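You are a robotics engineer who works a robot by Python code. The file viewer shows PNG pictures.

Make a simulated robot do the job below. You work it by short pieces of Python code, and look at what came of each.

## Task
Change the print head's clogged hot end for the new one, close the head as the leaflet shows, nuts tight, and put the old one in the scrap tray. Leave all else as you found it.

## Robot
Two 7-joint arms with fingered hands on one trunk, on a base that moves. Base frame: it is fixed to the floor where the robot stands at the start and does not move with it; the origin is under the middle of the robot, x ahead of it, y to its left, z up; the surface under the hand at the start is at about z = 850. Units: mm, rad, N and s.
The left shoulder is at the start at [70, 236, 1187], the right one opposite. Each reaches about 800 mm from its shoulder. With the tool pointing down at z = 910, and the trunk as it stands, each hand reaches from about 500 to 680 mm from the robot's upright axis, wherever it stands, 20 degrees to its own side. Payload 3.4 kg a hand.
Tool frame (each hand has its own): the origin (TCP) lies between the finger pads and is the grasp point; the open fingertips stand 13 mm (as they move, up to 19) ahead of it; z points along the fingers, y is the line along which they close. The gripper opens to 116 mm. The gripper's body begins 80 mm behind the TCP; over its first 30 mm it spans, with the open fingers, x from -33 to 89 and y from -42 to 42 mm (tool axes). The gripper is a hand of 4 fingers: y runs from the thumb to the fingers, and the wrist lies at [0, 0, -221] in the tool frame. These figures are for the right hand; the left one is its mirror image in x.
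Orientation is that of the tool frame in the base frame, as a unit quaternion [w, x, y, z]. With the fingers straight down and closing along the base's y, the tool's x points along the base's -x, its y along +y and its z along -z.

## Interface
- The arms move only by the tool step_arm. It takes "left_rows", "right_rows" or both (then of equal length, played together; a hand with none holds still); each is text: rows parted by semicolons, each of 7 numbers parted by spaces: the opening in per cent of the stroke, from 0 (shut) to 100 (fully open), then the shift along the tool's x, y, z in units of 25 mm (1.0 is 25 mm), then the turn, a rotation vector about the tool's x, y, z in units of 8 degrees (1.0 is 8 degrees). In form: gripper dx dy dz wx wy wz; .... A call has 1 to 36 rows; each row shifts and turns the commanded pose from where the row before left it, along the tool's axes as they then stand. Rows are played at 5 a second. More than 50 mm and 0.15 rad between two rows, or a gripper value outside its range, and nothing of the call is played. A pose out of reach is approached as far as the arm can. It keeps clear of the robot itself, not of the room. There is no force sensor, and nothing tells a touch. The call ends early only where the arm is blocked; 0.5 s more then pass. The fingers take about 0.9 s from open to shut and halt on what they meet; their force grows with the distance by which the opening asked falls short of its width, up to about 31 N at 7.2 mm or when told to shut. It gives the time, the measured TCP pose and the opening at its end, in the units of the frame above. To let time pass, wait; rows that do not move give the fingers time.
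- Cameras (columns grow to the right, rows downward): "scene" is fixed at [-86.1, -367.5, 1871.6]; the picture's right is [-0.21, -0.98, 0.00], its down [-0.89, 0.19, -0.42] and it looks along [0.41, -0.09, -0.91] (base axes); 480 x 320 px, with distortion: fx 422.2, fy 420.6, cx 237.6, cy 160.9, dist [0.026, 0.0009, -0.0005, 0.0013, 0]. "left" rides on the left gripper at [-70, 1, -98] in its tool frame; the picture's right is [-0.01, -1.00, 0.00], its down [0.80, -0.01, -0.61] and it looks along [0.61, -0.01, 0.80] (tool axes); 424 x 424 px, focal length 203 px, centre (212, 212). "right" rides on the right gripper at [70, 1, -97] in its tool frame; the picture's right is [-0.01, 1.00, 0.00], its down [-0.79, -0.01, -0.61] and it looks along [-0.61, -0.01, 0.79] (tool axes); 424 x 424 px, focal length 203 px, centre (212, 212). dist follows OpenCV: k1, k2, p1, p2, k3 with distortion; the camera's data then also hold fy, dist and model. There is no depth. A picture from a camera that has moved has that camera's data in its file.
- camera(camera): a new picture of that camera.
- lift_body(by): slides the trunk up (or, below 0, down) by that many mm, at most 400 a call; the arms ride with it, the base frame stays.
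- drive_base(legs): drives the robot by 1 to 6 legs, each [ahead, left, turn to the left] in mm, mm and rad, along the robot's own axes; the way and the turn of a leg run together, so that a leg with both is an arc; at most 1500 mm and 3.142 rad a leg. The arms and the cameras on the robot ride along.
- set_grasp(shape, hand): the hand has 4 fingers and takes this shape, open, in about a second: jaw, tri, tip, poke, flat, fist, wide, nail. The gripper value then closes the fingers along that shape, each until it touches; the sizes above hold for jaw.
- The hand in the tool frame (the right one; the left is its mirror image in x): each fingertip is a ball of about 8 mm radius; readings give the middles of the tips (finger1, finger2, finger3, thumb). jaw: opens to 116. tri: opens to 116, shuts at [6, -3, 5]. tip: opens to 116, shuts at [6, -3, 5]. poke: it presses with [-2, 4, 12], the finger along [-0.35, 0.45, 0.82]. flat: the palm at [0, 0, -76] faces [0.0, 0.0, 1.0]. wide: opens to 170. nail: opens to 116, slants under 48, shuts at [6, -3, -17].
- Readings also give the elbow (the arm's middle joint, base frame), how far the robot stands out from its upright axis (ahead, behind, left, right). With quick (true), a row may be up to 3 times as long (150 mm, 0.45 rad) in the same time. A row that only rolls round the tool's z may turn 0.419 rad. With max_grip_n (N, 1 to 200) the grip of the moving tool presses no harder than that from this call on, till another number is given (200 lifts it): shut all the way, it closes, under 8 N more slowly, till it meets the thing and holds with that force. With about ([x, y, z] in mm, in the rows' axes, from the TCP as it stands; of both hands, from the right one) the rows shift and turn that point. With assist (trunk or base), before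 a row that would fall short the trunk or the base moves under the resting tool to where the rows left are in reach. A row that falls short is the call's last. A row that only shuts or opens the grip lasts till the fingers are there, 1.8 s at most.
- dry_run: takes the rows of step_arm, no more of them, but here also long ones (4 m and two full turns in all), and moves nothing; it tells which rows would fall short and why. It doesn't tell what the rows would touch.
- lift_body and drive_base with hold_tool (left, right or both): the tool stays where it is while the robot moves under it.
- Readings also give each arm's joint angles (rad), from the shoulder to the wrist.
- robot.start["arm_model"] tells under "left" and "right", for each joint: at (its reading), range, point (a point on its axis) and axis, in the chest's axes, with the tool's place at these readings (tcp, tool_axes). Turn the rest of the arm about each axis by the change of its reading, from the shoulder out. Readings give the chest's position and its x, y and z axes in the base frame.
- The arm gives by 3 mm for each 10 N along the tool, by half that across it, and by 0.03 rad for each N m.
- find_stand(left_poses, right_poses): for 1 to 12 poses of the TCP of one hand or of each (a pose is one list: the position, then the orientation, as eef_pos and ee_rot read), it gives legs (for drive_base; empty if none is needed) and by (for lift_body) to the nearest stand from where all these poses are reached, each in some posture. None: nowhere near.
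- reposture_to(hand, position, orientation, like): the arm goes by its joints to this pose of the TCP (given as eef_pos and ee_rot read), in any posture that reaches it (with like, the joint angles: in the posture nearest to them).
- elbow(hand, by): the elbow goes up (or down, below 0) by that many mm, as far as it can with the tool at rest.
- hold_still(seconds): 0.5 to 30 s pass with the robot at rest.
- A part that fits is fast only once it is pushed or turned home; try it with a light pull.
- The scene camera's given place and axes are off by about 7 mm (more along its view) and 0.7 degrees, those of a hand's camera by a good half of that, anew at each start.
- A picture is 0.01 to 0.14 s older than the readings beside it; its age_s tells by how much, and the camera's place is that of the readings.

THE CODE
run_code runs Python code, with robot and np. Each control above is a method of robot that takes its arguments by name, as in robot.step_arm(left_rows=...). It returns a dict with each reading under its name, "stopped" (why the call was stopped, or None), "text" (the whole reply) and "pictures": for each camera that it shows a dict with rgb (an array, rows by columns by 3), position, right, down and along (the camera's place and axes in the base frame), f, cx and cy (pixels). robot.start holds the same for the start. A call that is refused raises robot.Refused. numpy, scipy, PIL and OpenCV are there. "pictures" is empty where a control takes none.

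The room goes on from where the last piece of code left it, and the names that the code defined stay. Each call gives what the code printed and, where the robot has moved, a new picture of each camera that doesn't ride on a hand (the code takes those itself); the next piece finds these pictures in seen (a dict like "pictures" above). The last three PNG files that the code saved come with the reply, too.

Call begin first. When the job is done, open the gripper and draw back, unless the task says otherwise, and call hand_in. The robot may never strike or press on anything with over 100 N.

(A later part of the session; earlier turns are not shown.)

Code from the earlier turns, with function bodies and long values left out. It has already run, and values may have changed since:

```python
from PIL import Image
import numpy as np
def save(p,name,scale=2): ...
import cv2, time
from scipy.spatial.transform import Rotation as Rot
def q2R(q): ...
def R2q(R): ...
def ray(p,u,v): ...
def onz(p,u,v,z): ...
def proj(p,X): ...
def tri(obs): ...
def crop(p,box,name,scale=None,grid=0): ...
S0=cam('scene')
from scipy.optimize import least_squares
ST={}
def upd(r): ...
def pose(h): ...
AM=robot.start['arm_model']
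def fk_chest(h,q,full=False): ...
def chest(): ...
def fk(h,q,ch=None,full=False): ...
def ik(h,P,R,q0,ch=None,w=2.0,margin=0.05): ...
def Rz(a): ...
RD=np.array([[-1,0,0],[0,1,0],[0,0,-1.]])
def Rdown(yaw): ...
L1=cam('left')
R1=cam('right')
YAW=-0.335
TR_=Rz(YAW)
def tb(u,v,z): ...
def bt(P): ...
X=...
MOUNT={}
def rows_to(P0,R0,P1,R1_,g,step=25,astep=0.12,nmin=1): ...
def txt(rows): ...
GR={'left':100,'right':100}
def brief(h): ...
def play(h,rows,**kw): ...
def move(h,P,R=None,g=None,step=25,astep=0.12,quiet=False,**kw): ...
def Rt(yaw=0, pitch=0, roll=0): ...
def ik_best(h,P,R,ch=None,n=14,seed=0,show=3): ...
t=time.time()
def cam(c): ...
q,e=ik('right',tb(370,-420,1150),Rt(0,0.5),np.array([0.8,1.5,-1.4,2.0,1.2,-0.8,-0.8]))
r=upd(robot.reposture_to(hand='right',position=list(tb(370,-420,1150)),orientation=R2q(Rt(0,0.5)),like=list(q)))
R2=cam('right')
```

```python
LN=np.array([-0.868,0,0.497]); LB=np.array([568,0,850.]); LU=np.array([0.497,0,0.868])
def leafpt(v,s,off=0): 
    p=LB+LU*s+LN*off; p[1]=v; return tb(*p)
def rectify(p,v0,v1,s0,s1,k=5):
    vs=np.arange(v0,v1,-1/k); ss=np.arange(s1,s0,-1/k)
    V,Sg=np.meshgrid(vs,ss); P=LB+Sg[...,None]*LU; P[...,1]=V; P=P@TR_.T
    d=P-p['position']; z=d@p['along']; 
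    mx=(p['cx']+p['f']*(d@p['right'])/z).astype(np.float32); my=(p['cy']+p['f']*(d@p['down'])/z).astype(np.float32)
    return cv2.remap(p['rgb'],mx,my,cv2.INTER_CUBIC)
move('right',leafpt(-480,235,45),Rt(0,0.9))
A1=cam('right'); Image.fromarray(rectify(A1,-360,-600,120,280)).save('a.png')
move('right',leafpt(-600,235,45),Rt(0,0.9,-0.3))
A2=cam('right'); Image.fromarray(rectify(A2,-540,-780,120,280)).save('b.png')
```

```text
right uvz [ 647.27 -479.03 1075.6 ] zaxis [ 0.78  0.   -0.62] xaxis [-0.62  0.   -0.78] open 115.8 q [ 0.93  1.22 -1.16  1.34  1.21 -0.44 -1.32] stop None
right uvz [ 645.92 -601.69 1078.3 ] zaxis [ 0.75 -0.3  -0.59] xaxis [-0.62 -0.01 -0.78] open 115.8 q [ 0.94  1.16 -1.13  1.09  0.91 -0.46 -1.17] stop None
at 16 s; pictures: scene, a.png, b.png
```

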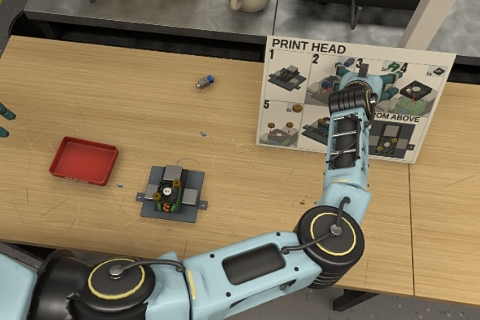

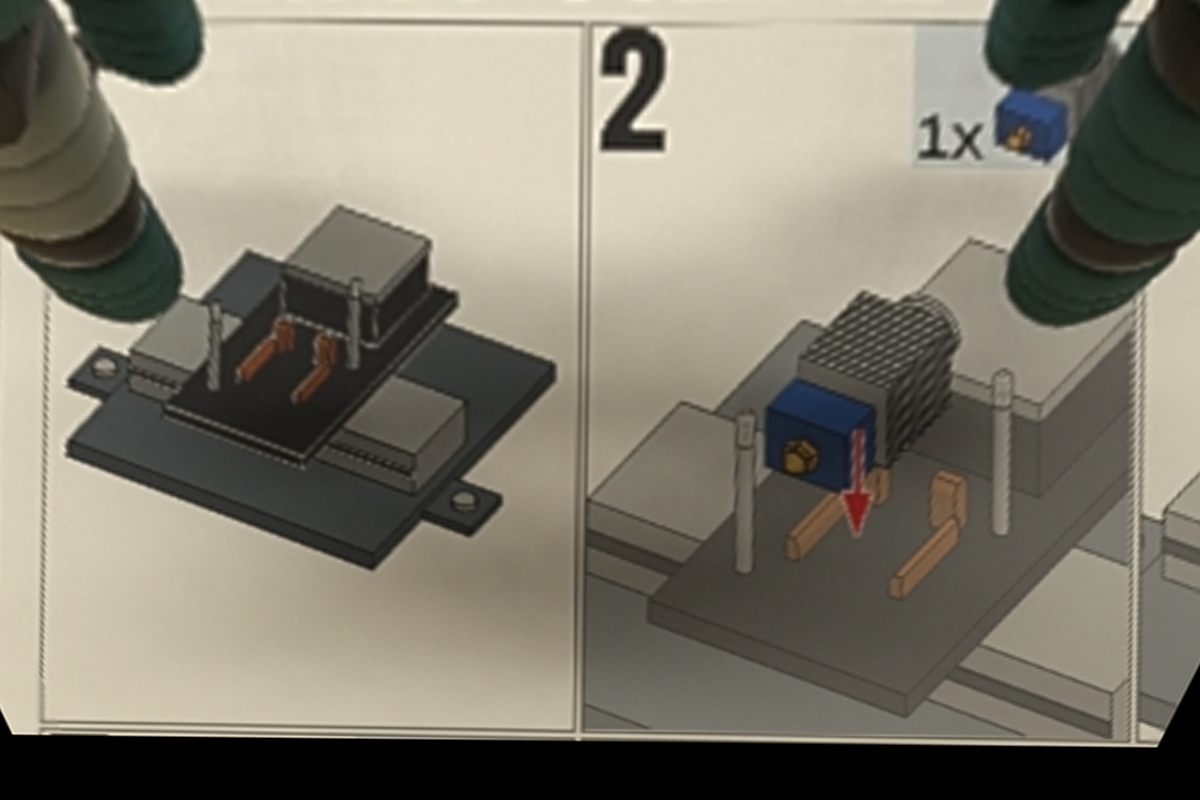

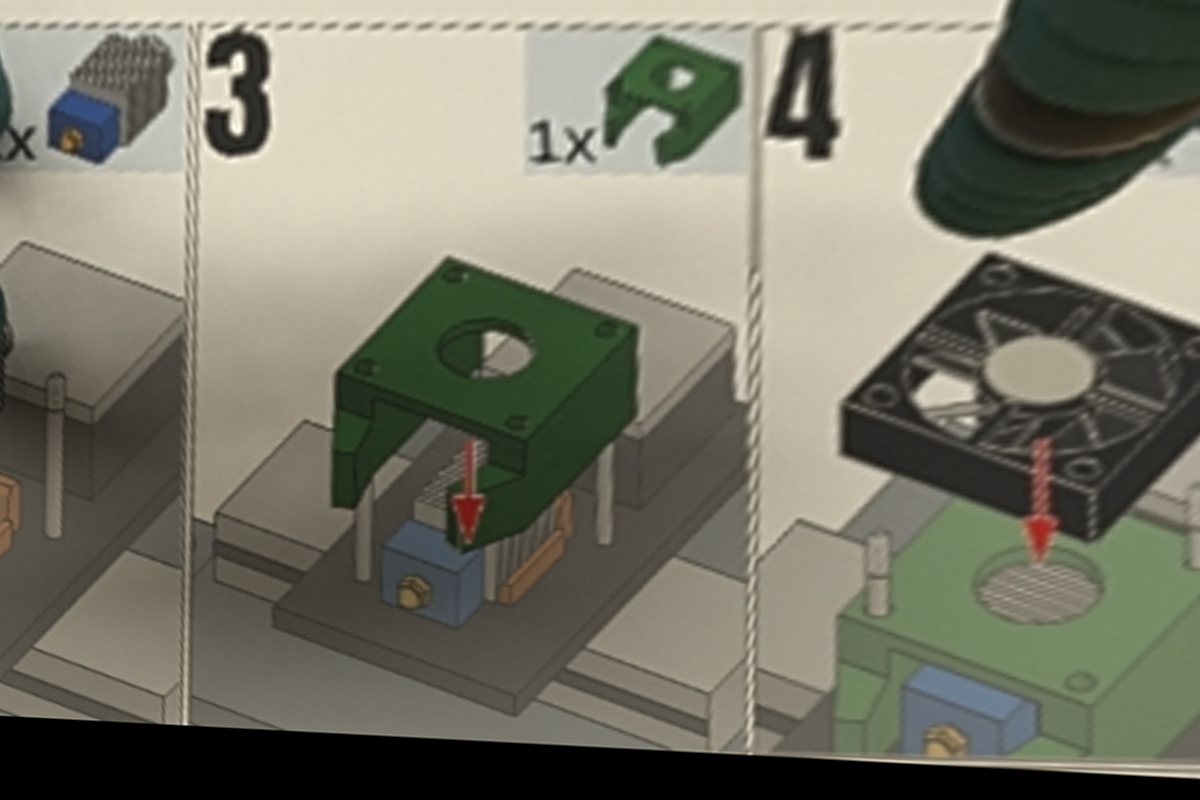

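```python
move('right',leafpt(-630,120,45),Rt(0,0.7,-0.2))
A3=cam('right'); Image.fromarray(rectify(A3,-540,-780,0,160)).save('b.png')
move('right',leafpt(-480,120,45),Rt(0,0.7,0))
A4=cam('right'); Image.fromarray(rectify(A4,-360,-600,0,160)).save('a.png')
move('right',tb(450,-400,1080),Rt(0,0.3,0))
```

```text
right uvz [ 590.14 -628.52  974.8 ] zaxis [ 0.63 -0.2  -0.75] xaxis [-0.77  0.   -0.64] open 115.8 q [ 0.86  1.08 -1.19  0.78  1.6  -0.44 -1.9 ] stop None
right uvz [ 588.63 -480.59  976.9 ] zaxis [ 0.64 -0.01 -0.77] xaxis [-0.77  0.   -0.64] open 115.8 q [ 0.82  1.21 -1.24  1.33  1.22 -0.45 -1.31] stop None
right uvz [ 446.98 -402.21 1079.7 ] zaxis [ 0.3  -0.   -0.95] xaxis [-0.95 -0.   -0.3 ] open 115.8 q [ 0.92  1.58 -1.13  2.04  1.33 -1.1  -1.05] stop None
at 22 s; pictures: scene, b.png, a.png
```

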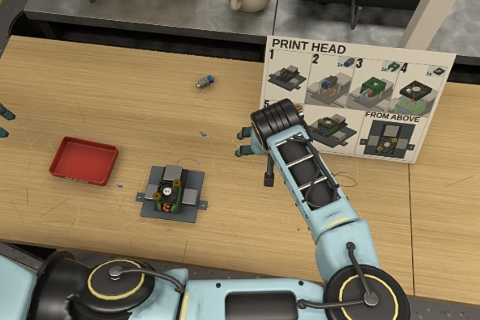

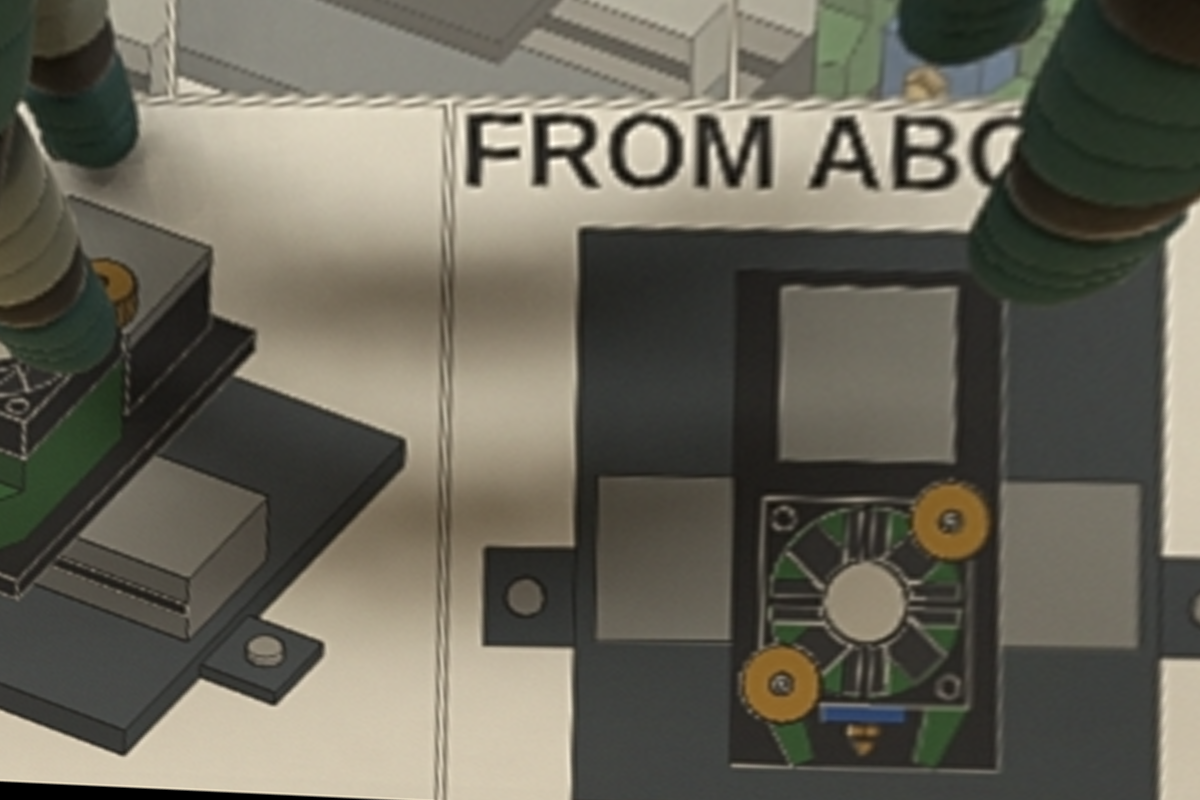

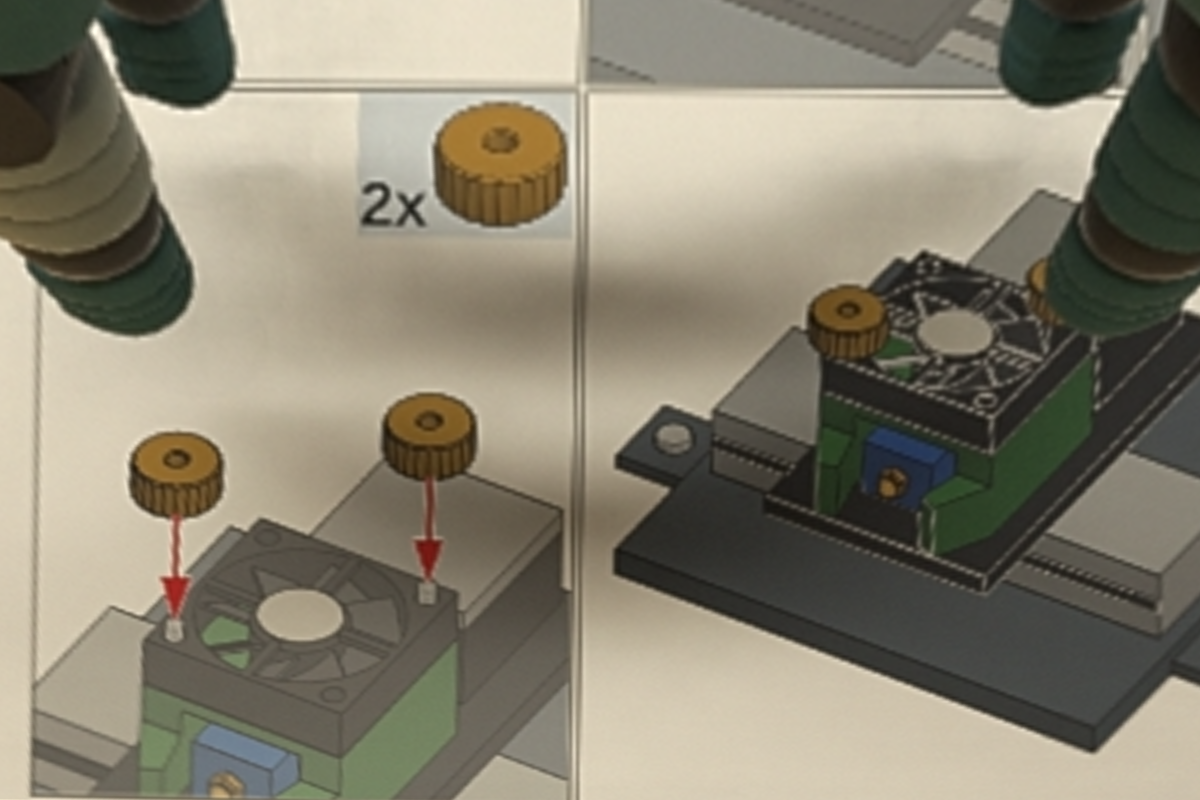

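```python
move('right',tb(420,-168,1010),Rt(0,0,0))
def camrel(p):
    P,R=p['tcp']; return R.T@(p['position']-P), Rot.from_matrix(R.T@np.c_[p['right'],p['down'],p['along']]).as_rotvec()
for i in range(6):
    r=play('right',[np.r_[100,0,0,0,0,0,0]]); brief('right'); p=cam('right'); print('   ',bt(p['position']),camrel(p), ST['right_ee_rot'])
for i in range(3):
    r=play('right',[np.r_[100,0.4,0,0,0,0,0],np.r_[100,-0.4,0,0,0,0,0]]); brief('right'); p=cam('right'); print('   ',bt(p['position']),camrel(p))
print(r['text'], r['pictures'].keys())
save(p,'a.png')
```

```text
right uvz [ 418.56 -166.66 1008.7 ] zaxis [-0.    0.01 -1.  ] xaxis [-1. -0.  0.] open 115.8 q [ 1.01  0.85 -1.32  1.95  1.18 -1.54 -0.51] stop None
right uvz [ 418.43 -166.59 1008.5 ] zaxis [-0.    0.01 -1.  ] xaxis [-1. -0.  0.] open 115.8 q [ 1.01  0.85 -1.32  1.95  1.18 -1.54 -0.51] stop None
    [ 350.15 -166.33 1106.3 ] (array([ 68.57,   0.91, -97.59]), array([-0.51, -0.51,  1.52])) [-0.001, 0.166, 0.986, 0.003]
right uvz [ 418.43 -166.59 1008.6 ] zaxis [-0.    0.01 -1.  ] xaxis [-1. -0.  0.] open 115.8 q [ 1.01  0.85 -1.32  1.95  1.18 -1.54 -0.51] stop None
    [ 350.15 -166.33 1106.3 ] (array([ 68.57,   0.91, -97.49]), array([-0.51, -0.51,  1.52])) [-0.001, 0.166, 0.986, 0.003]
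right uvz [ 418.43 -166.59 1008.6 ] zaxis [-0.    0.01 -1.  ] xaxis [-1. -0.  0.] open 115.8 q [ 1.01  0.85 -1.32  1.95  1.18 -1.54 -0.51] stop None
    [ 350.15 -166.33 1106.3 ] (array([ 68.57,   0.91, -97.49]), array([-0.51, -0.51,  1.52])) [-0.001, 0.166, 0.986, 0.003]
right uvz [ 418.43 -166.59 1008.6 ] zaxis [-0.    0.01 -1.  ] xaxis [-1. -0.  0.] open 115.8 q [ 1.01  0.85 -1.32  1.95  1.18 -1.54 -0.51] stop None
    [ 350.15 -166.33 1106.3 ] (array([ 68.57,   0.91, -97.49]), array([-0.51, -0.51,  1.52])) [-0.001, 0.166, 0.986, 0.003]
right uvz [ 418.43 -166.59 1008.6 ] zaxis [-0.    0.01 -1.  ] xaxis [-1. -0.  0.] open 115.8 q [ 1.01  0.85 -1.32  1.95  1.18 -1.54 -0.51] stop None
    [ 350.15 -166.33 1106.3 ] (array([ 68.57,   0.91, -97.49]), array([-0.51, -0.51,  1.52])) [-0.001, 0.166, 0.986, 0.003]
right uvz [ 418.43 -166.59 1008.6 ] zaxis [-0.    0.01 -1.  ] xaxis [-1. -0.  0.] open 115.8 q [ 1.01  0.85 -1.32  1.95  1.18 -1.54 -0.51] stop None
    [ 350.15 -166.33 1106.3 ] (array([ 68.57,   0.91, -97.49]), array([-0.51, -0.51,  1.52])) [-0.001, 0.166, 0.986, 0.003]
right uvz [ 419.74 -167.62 1010.6 ] zaxis [-0.    0.01 -1.  ] xaxis [-1. -0.  0.] open 115.8 q [ 1.01  0.85 -1.32  1.95  1.18 -1.54 -0.51] stop None
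    [ 350.6  -167.02 1107.3 ] (array([ 69.43,   1.24, -96.49]), array([-0.51, -0.51,  1.52]))
right uvz [ 419.81 -168.12 1011.5 ] zaxis [-0.    0.01 -1.  ] xaxis [-1. -0.  0.] open 115.8 q [ 1.01  0.85 -1.31  1.95  1.18 -1.54 -0.51] stop None
    [ 349.09 -167.86 1107.5 ] (array([ 71.  ,   0.9 , -95.79]), array([-0.51, -0.51,  1.52]))
right uvz [ 420.62 -167.1  1010.9 ] zaxis [-0.    0.01 -1.  ] xaxis [-1. -0.  0.] open 115.8 q [ 1.01  0.84 -1.31  1.95  1.18 -1.54 -0.51] stop None
    [ 350.46 -166.01 1108.3 ] (array([ 70.45,   1.74, -97.18]), array([-0.51, -0.51,  1.51]))
time_s: 30.2
left_eef_pos: [407.2, 20.7, 1202.2]
left_ee_rot: [-0.001, 0.164, 0.987, 0.001]
left_opening: 115.6
left_shape: jaw
left_fingertips: [[-19.3, 66.3, 4.7], [18.8, 66.1, 5.1], [19.1, -65.8, 5.3], [-19.1, -66.7, 4.7]]
left_joint angles: [1.642, 0.883, -1.405, 2.15, -1.41, 1.731, -0.286]
left_elbow: [390.2, 321.5, 1371.3]
right_eef_pos: [342.3, -296.1, 1010.9]
right_ee_rot: [-0.001, 0.166, 0.986, 0.003]
right_opening: 115.8
right_shape: jaw
right_fingertips: [[19.5, 66.1, 5.5], [-19.4, 65.9, 5.4], [-18.8, -66.0, 4.4], [19.1, -66.5, 5.0]]
right_joint angles: [1.012, 0.845, -1.311, 1.948, 1.176, -1.543, -0.508]
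right_elbow: [92.9, -476.4, 1251.5]
right joints allow a turn about the tool's z of: [3.84, -2.443]
trunk travel left (down, up): [-861.0, 79.0]
robot x, y, heading: [2.6, 1.8, -0.332]
stands out: [476.0, 263.0, 494.0, 491.0]
chest position: [3.3, -0.8, 1353.2]
chest axes: [[0.9465, -0.3227, -0.0029], [0.3227, 0.9465, 0.0], [0.0027, -0.0009, 1.0]] dict_keys([])
at 30 s; pictures: scene, a.png
```

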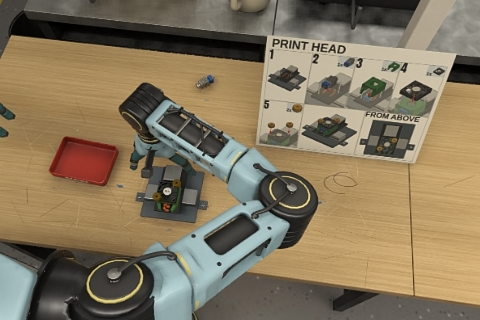

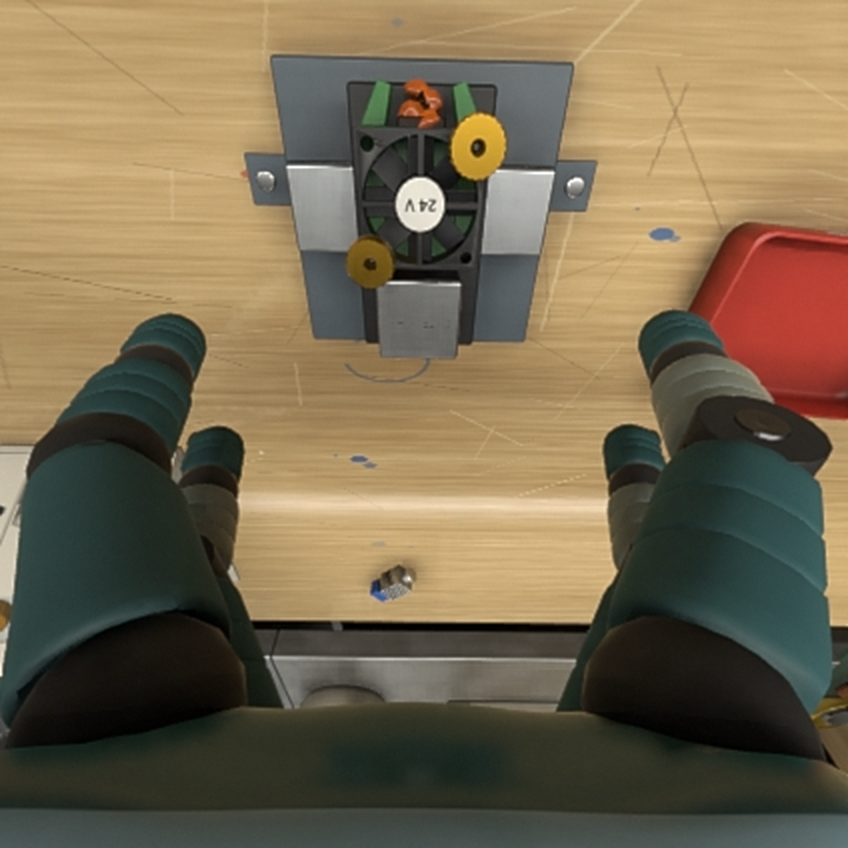

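```python
CMD={'right':(tb(419.8,-167.2,1010.3),pose('right')[1]),'left':pose('left')}
LOG=[]
def play(h,rows,**kw):
    for i in range(0,len(rows),36):
        ch=rows[i:i+36]
        r=upd(robot.step_arm(**{h+'_rows':txt(ch)},**kw))
        P,R=CMD[h]; ab=np.array(kw.get('about',[0,0,0]),float)
        for w in ch:
            A=P+R@ab+R@(np.array(w[1:4])*25); R=R@Rot.from_rotvec(np.array(w[4:7])*np.radians(8)).as_matrix(); P=A-R@ab
        CMD[h]=(P,R); GR[h]=ch[-1][0]
        Pm,Rm=pose(h); LOG.append((h,P,R,Pm,Rm))
        if r['stopped']: print('STOPPED',r['stopped']); break
    return r
def brief(h):
    P,R=pose(h); Pc,Rc=CMD[h]
    print(h[0],'cmd',bt(Pc),'meas-cmd',bt(P-Pc).round(1),'rot(mrad)',(1000*bt(Rot.from_matrix(R@Rc.T).as_rotvec())).round(),'open',ST[h+'_opening'],'q',np.array(ST[h+'_joint angles']),ST['stopped'] or '')
def move(h,P=None,R=None,g=None,step=25,astep=0.12,quiet=False,nmin=1,**kw):
    P0,R0=CMD[h]
    if P is None:P=P0
    if R is None:R=R0
    if g is None:g=GR[h]
    r=play(h,rows_to(P0,R0,np.array(P,float),R,g,step,astep,nmin),**kw)
    if not quiet: brief(h)
    return r
def grip(h,g,n=1,**kw):
    r=play(h,[np.r_[g,0,0,0,0,0,0]]*n,**kw); print(h,'g',g,'open',ST[h+'_opening'],ST[h+'_fingertips']); return r
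def cam(c):
    r=robot.camera(camera=c); p=r['pictures'][c]
    if c!='scene': p['tcp']=pose(c); p['cmd']=CMD[c]; p['tips']=np.array(ST[c+'_fingertips'])
    return p
def shape(h,s):
    r=upd(robot.set_grasp(shape=s,hand=h)); GR[h]=100; print(s,ST[h+'_opening'],ST[h+'_fingertips'])
def tile(ims,name,cols=None,scale=1):
    ims=[np.array(i['rgb'] if isinstance(i,dict) else i) for i in ims]; cols=cols or len(ims)
    H=max(i.shape[0] for i in ims);W=max(i.shape[1] for i in ims); rows=(len(ims)+cols-1)//cols
    out=np.zeros((rows*H,cols*W,3),np.uint8)
    for k,i in enumerate(ims): out[k//cols*H:k//cols*H+i.shape[0],k%cols*W:k%cols*W+i.shape[1]]=i
    im=Image.fromarray(out)
    if scale!=1: im=im.resize((int(im.width*scale),int(im.height*scale)),Image.BICUBIC)
    im.save(name)
ims=[]
for s in ['tri','tip','nail']:
    shape('right',s)
    for g in (35,16,0):
        grip('right',g); ims.append(cam('right'))
tile(ims,'a.png',3)
```

```text
tri 115.8 [[19.5, 66.1, 5.5], [-19.4, 65.9, 5.4], [-18.8, -66.0, 4.4], [19.1, -66.5, 5.0]]
right g 35 open 39.6 [[18.7, 28.9, 5.2], [-19.6, 27.9, 5.2], [-18.9, -28.3, 5.3], [18.6, -28.5, 4.8]]
right g 16 open 17.6 [[18.9, 16.4, 4.5], [-19.4, 16.1, 3.6], [-19.1, -15.8, 4.7], [18.7, -17.4, 5.0]]
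right g 0 open 0.0 [[19.1, 6.9, 3.2], [-19.2, 5.4, 4.1], [-19.4, -4.8, 3.5], [18.2, -2.8, 3.3]]
tip 114.9 [[18.3, 61.4, 6.1], [-18.1, 60.5, 7.1], [-19.2, -60.3, 6.5], [18.9, -61.0, 6.1]]
right g 35 open 37.9 [[18.9, 27.2, 4.7], [-19.0, 26.5, 5.2], [-18.4, -26.3, 5.3], [18.9, -28.7, 5.3]]
right g 16 open 17.2 [[18.8, 15.9, 4.5], [-18.1, 15.3, 4.7], [-18.0, -15.3, 4.0], [19.0, -15.4, 4.7]]
right g 0 open 0.0 [[19.2, 6.1, 5.0], [-19.2, 5.2, 3.8], [-18.7, -6.0, 3.8], [19.0, -5.9, 5.4]]
nail 114.4 [[18.5, 61.8, 5.8], [-19.3, 58.2, 7.3], [-18.6, -54.3, 8.4], [18.3, -57.6, 7.2]]
right g 35 open 40.6 [[19.4, 26.0, -14.8], [-18.7, 25.3, -14.8], [-18.7, -26.2, -15.4], [18.8, -26.1, -16.0]]
right g 16 open 18.1 [[18.9, 17.2, -18.1], [-18.4, 16.9, -17.7], [-18.1, -17.1, -18.0], [18.9, -16.3, -18.6]]
right g 0 open 0.1 [[19.3, 5.4, -17.7], [-18.9, 4.7, -19.1], [-18.6, -5.1, -18.8], [19.2, -4.0, -19.7]]
at 47 s; pictures: scene, a.png
```

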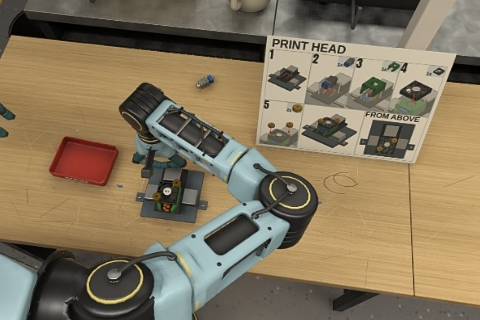

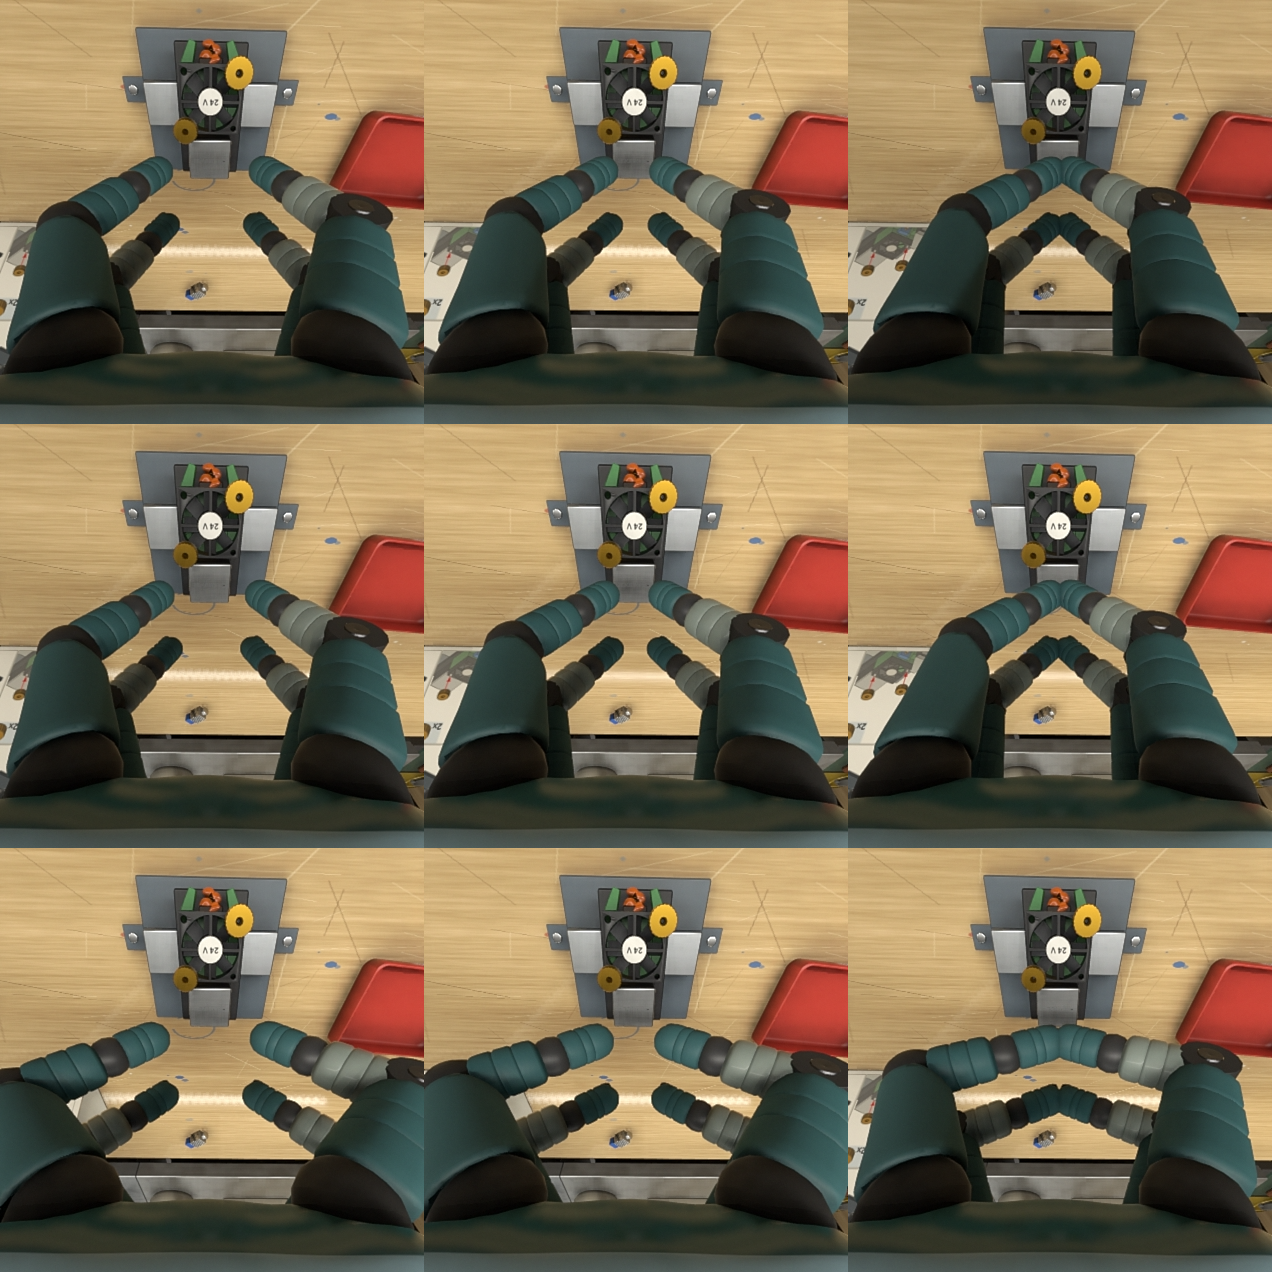

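```python
shape('right','jaw')
V=[]
def view(u,v,z,yaw=0,pitch=0,roll=0,h='right'):
    move(h,tb(u,v,z),Rt(yaw,pitch,roll)); p=cam(h); V.append(p); return p
view(400,-168,985,0)
view(379,-168,975,0)
view(379,-168,975,0.8)
view(379,-168,975,1.6)
view(379,-168,975,2.2)
view(379,-168,975,-0.8)
view(379,-168,975,-1.6)
view(379,-168,975,-2.4)
view(379,-168,975,-3.1)
view(379,-168,1020,-1.6)
view(340,-168,975,0,0.0)
view(360,-168,975,0,0.5)
tile(V,'a.png',4)
```

```text
jaw 113.8 [[19.3, 61.0, 6.7], [-18.5, 58.2, 5.8], [-18.7, -58.6, 6.1], [19.4, -64.1, 6.6]]
r cmd [ 400. -168.  985.] meas-cmd [1.  0.5 0.9] rot(mrad) [-3.  4.  3.] open 115.7 q [ 0.96  0.86 -1.35  1.99  1.11 -1.5  -0.47] 
r cmd [ 379. -168.  975.] meas-cmd [1.9 1.2 0.9] rot(mrad) [-2.  2.  3.] open 115.7 q [ 0.92  0.89 -1.37  2.05  1.07 -1.48 -0.43] 
r cmd [ 379. -168.  975.] meas-cmd [ 0.2 -0.3 -0.8] rot(mrad) [-7.  3.  1.] open 115.7 q [ 1.    0.9  -1.47  2.04  1.1  -1.43 -1.2 ] 
r cmd [ 379. -168.  975.] meas-cmd [-2.2  0.7  0.2] rot(mrad) [-0. -0.  5.] open 115.7 q [ 1.06  0.91 -1.54  2.06  1.12 -1.4  -1.99] 
r cmd [ 379. -168.  975.] meas-cmd [-0.9  0.9  0.6] rot(mrad) [-3.  3.  4.] open 115.7 q [ 1.15  0.91 -1.62  2.05  1.15 -1.36 -2.57] 
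r cmd [ 379. -168.  975.] meas-cmd [-0.3  1.4 -0.6] rot(mrad) [ 2. 10. -1.] open 115.7 q [ 0.84  0.88 -1.29  2.04  1.04 -1.51  0.35] 
r cmd [ 379. -168.  975.] meas-cmd [ 0.  -0.7 -1.1] rot(mrad) [ 4.  5. -4.] open 115.7 q [ 0.73  0.86 -1.17  2.05  0.99 -1.56  1.11] 
r cmd [ 379. -168.  975.] meas-cmd [ 0.4  1.3 -1.7] rot(mrad) [2. 8. 2.] open 115.7 q [ 0.64  0.83 -1.06  2.04  0.95 -1.62  1.87] 
r cmd [ 379. -168.  975.] meas-cmd [0.2 0.8 0.2] rot(mrad) [ 1.  6. -2.] open 115.7 q [ 0.55  0.79 -0.96  2.05  0.9  -1.67  2.54] 
r cmd [ 379. -168. 1020.] meas-cmd [-0.1  0.3 -0.1] rot(mrad) [-0. -0. -1.] open 115.7 q [ 0.79  0.88 -1.11  2.13  1.08 -1.67  1.15] 
r cmd [ 340. -168.  975.] meas-cmd [ 0.5  0.3 -0. ] rot(mrad) [-2.  2. -1.] open 115.7 q [ 0.85  0.96 -1.37  2.19  1.   -1.48 -0.35] 
r cmd [ 360. -168.  975.] meas-cmd [2.  0.4 0.3] rot(mrad) [ 0.  6. -3.] open 115.7 q [ 0.71  1.04 -1.5   2.38  0.28 -1.36 -0.09]
at 74 s; pictures: scene, a.png
```

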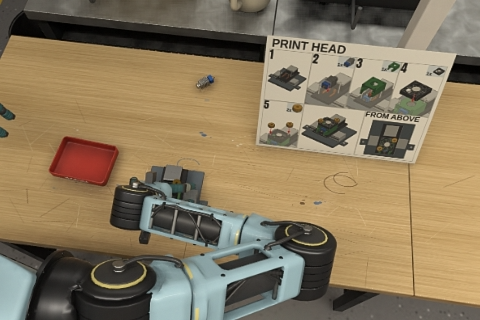

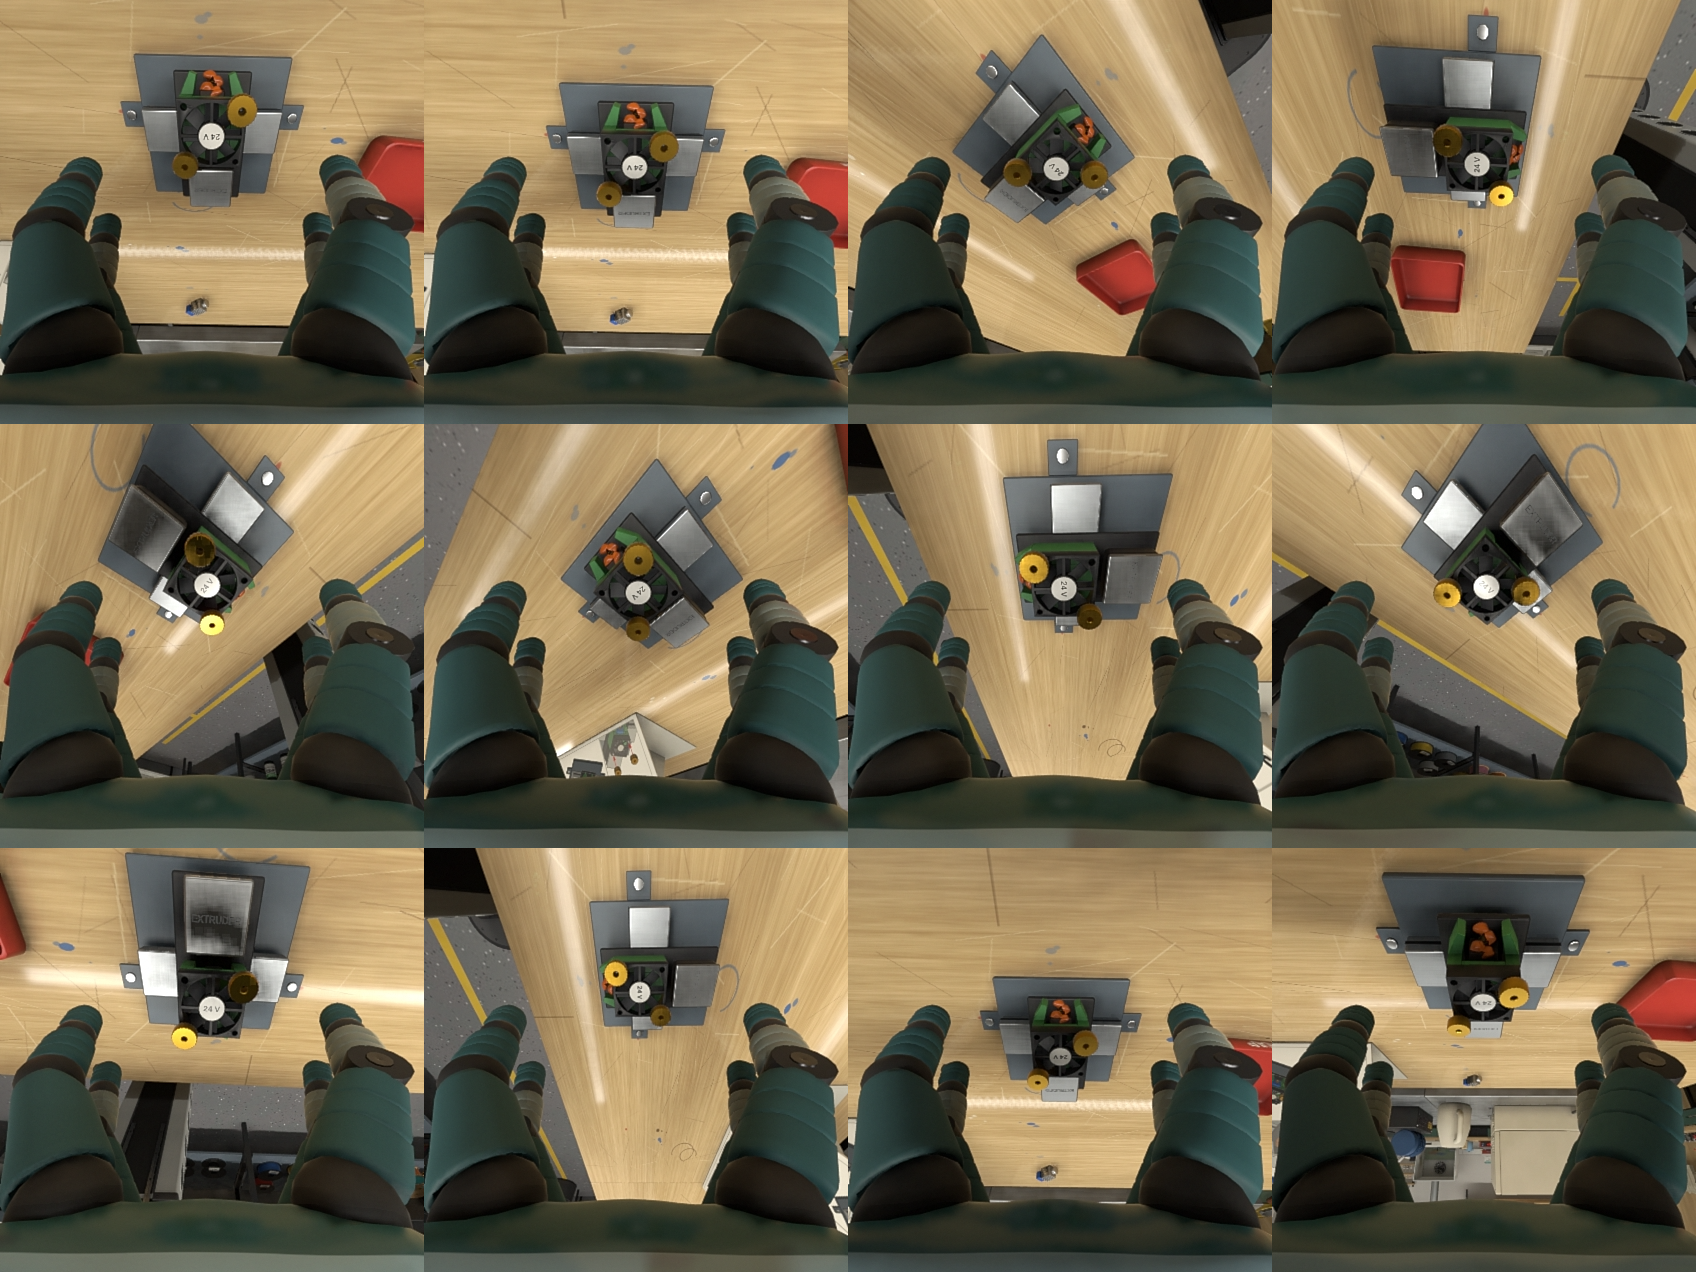

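```python
from scipy.ndimage import map_coordinates, gaussian_filter
# camera in TABLE frame: (C, Rc) with columns right, down, along
def camT(p):
    if 'fit' in p: return p['fit']
    return bt(p['position']), TR_.T@np.c_[p['right'],p['down'],p['along']]
CX=211.5; FF=203.1
def pj(c,X):
    d=(np.asarray(X,float)-c[0])@c[1]; return np.stack([CX+FF*d[...,0]/d[...,2],CX+FF*d[...,1]/d[...,2]],-1)
def bp(c,x,y,z):
    d=c[1]@np.array([(x-CX)/FF,(y-CX)/FF,1]); return c[0]+d*(z-c[0][2])/d[2]
def ortho(p,uc,vc,z,half,k=4,c=None):
    c=c or camT(p); n=int(2*half*k); g=(np.arange(n)-(n-1)/2)/k
    U,Vv=np.meshgrid(uc-g,vc-g,indexing='ij'); m=pj(c,np.stack([U,Vv,np.full_like(U,z)],-1)).astype(np.float32)
    return cv2.remap(p['rgb'],m[...,0],m[...,1],cv2.INTER_CUBIC)
def ogrid(im,uc,vc,half,k,step=10):
    im=im.copy(); n=im.shape[0]
    for u in np.arange(np.ceil((uc-half)/step)*step,uc+half,step):
        y=int(round((uc-u)*k+(n-1)/2)); cv2.putText(im,'%d'%u,(0,y+4),0,0.4,(255,255,0),1)
        for v in np.arange(np.ceil((vc-half)/step)*step,vc+half,step):
            x=int(round((vc-v)*k+(n-1)/2)); cv2.drawMarker(im,(x,y),(0,255,255),0,5,1)
    for v in np.arange(np.ceil((vc-half)/step)*step,vc+half,step):
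        x=int(round((vc-v)*k+(n-1)/2)); cv2.putText(im,'%d'%v,(x-18,12),0,0.4,(255,255,0),1)
    return im
tile([ortho(p,379,-168,935,45,4) for p in V],'a.png',4)
tile([ogrid(ortho(V[i],398,-168,859,100,4),398,-168,100,4,20) for i in (0,8)],'b.png',2)
```

```text
at 74 s; pictures: a.png, b.png
```

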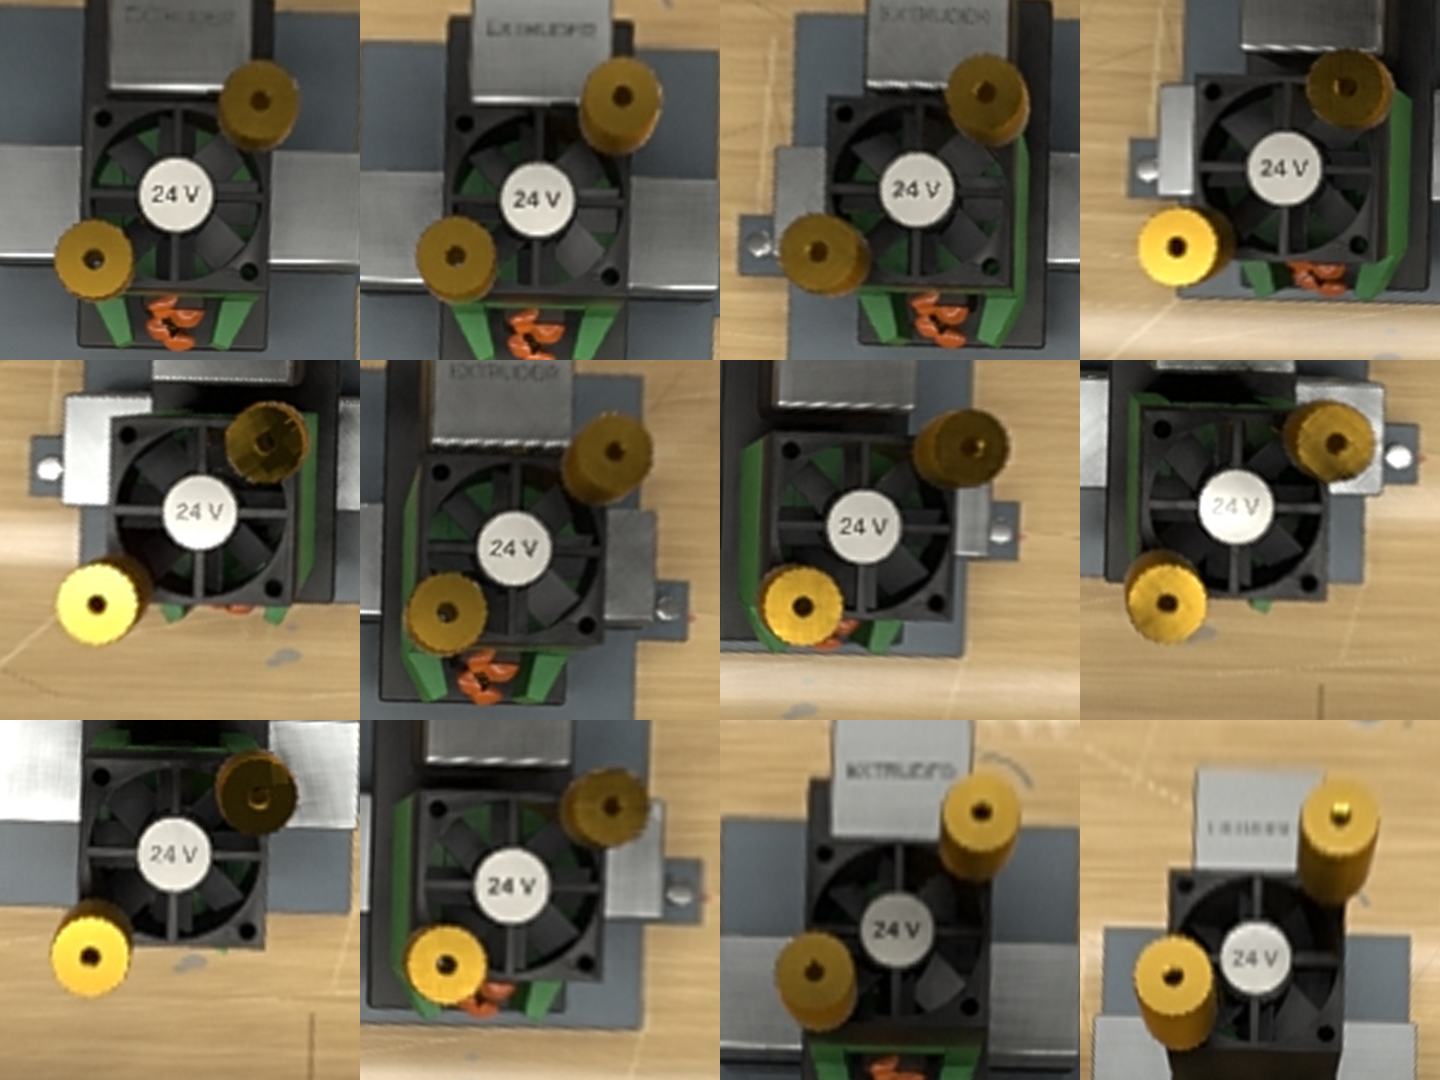

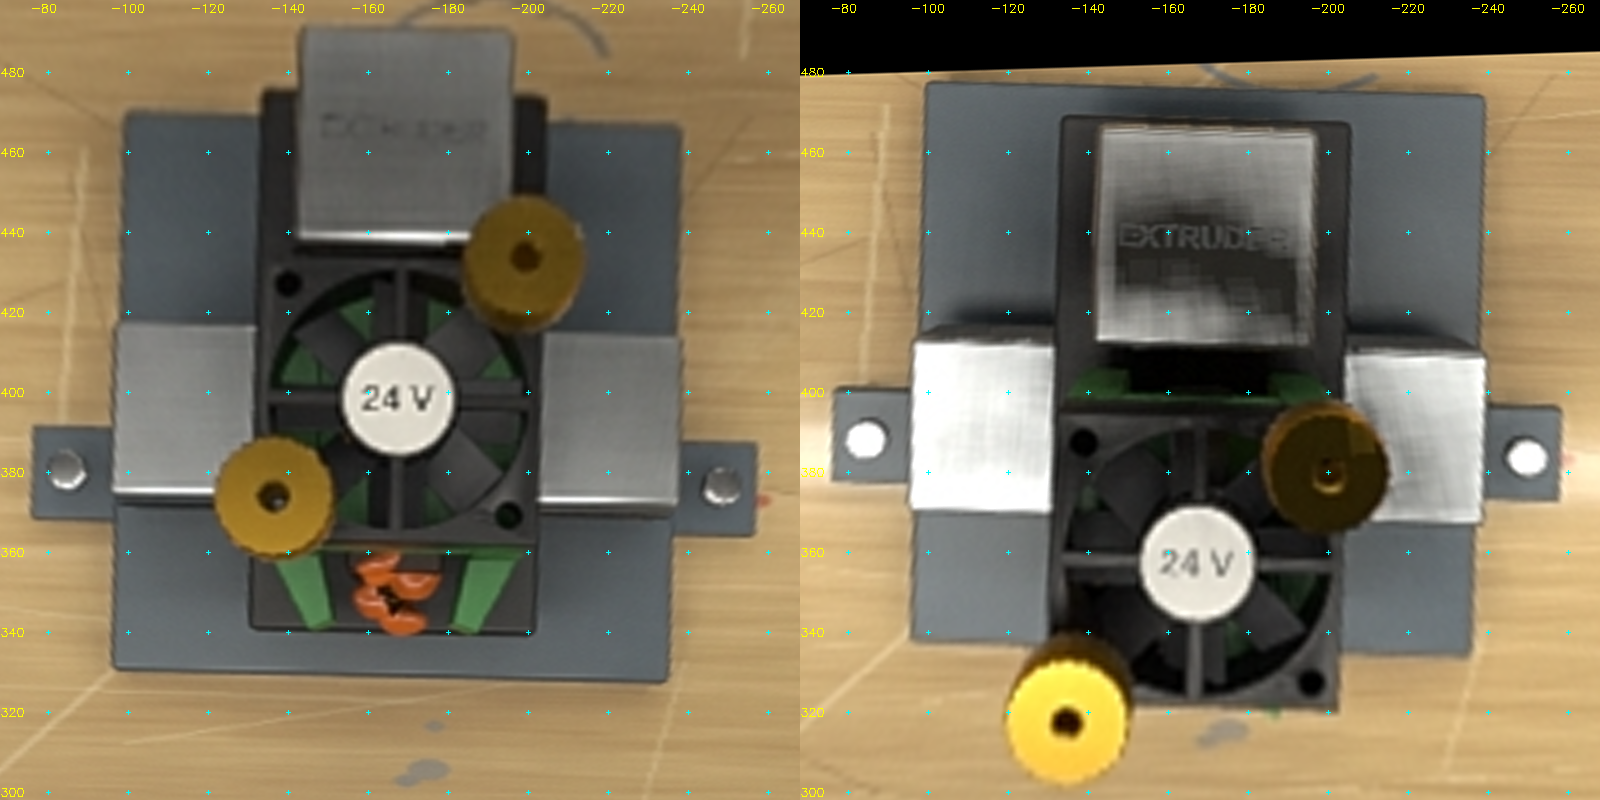

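```python
cr=[camrel(p) for p in V]; print(np.mean([c[0] for c in cr],0),np.std([c[0] for c in cr],0),np.mean([c[1] for c in cr],0),1000*np.std([c[1] for c in cr],0))
M0={'right':(np.mean([c[0] for c in cr],0),Rot.from_rotvec(np.mean([c[1] for c in cr],0)).as_matrix())}
def RV(v): return Rot.from_rotvec(v).as_matrix()
def handT(p,h='right',wc=0.4):
    # best guess of the hand pose in the table frame from the three sources
    Pm,Rm=p['tcp']; Pc,Rc=p['cmd']; Rk=np.c_[p['right'],p['down'],p['along']]@M0[h][1].T
    w=(1-wc)/2
    R=RV(w*Rot.from_matrix(Rm@Rc.T).as_rotvec()+w*Rot.from_matrix(Rk@Rc.T).as_rotvec())@Rc
    Pk=p['position']-R@M0[h][0]
    return bt(wc*Pc+w*Pm+w*Pk),TR_.T@R
picks=[ # A,B,hub,FL,NR
[(94,259),(260,100),(176,194),(103,118),(248,271)],
[(456,256),(623,96),(537,199),(464,123),(610,276)],
[(816,251),(985,91),(916,189),(843,113),(989,266)],
[(1177,246),(1346,87),(1285,168),(1212,92),(1358,245)],
[(97,604),(265,443),(199,511),(127,435),(273,588)],
[(447,612),(615,451),(514,548),(440,472),(587,625)],
[(802,607),(969,446),(863,527),(790,450),(936,603)],
[(1167,603),(1336,442),(1235,506),(1162,429),(1309,583)],
[(90,957),(258,795),(174,853),(101,777),(247,931)],
[(446,965),(612,805),(512,886),(438,810),(585,963)],
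[(815,971),(982,811),(897,930),(824,853),(970,1006)],
[(1172,975),(1340,812),(1255,958),(1184,885),(1327,1033)]]
obs=[]
for i,(p,pk) in enumerate(zip(V,picks)):
    for j,(x,y) in enumerate(pk):
        X=[379-(y%360-179.5)/4,-168-(x%360-179.5)/4,935]; obs.append((i,j,pj(camT(p),X)))
HT=[handT(p) for p in V]
def cam_from(hand,mount): return hand[0]+hand[1]@mount[0], hand[1]@mount[1]
def res(x):
    m=(M0['right'][0]+x[:3],M0['right'][1]@RV(x[3:6])); X=x[6:21].reshape(5,3); d=x[21:].reshape(-1,6)
    cs=[cam_from((HT[i][0]+d[i,:3],RV(d[i,3:])@HT[i][1]),m) for i in range(len(V))]
    return np.concatenate([(pj(cs[i],X[j])-o)/0.3 for i,j,o in obs]+[x[:3]/3,x[3:6]/0.007,(d[:,:3]/0.5).ravel(),(d[:,3:]/0.002).ravel()])
x0=np.r_[np.zeros(6),359,-147,935,399,-188,935,379,-168,925,398,-149,925,360,-187,925,np.zeros(6*len(V))]
s=least_squares(res,x0); x=s.x; print(x[:3],x[3:6]*1000); print(x[6:21].reshape(5,3)); print(np.std(s.fun[:120])*0.3, np.std(x[21:].reshape(-1,6),0)*[1,1,1,1e3,1e3,1e3])
print('sd',np.sqrt(np.diag(np.linalg.inv(s.jac.T@s.jac)))[:21])
MT={'right':(M0['right'][0]+x[:3],M0['right'][1]@RV(x[3:6]))}
d=x[21:].reshape(-1,6)
for i,p in enumerate(V): p['fit']=cam_from((HT[i][0]+d[i,:3],RV(d[i,3:])@HT[i][1]),MT['right'])
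tile([ogrid(ortho(V[i],398,-168,858,100,4),398,-168,100,4,20) for i in (0,8)],'b.png',2)
```

```text
[ 70.17   1.07 -97.05] [0.83 0.48 0.73] [-0.51 -0.51  1.52] [1.16 0.92 1.38]
[-4.47  0.96  3.25] [ 6.32 -5.16 -3.32]
[[ 362.8  -147.16  934.56]
 [ 402.04 -188.14  934.42]
 [ 382.41 -167.56  921.78]
 [ 402.78 -148.02  921.65]
 [ 361.87 -187.13  921.72]]
0.15561462236279164 [0.22 0.16 0.36 0.23 0.16 0.45]
sd [0.84 0.62 1.6  0.   0.   0.   0.26 0.28 1.2  0.32 0.29 1.21 0.18 0.17 1.24 0.32 0.3  1.25 0.26 0.27 1.23]
at 74 s; pictures: b.png
```

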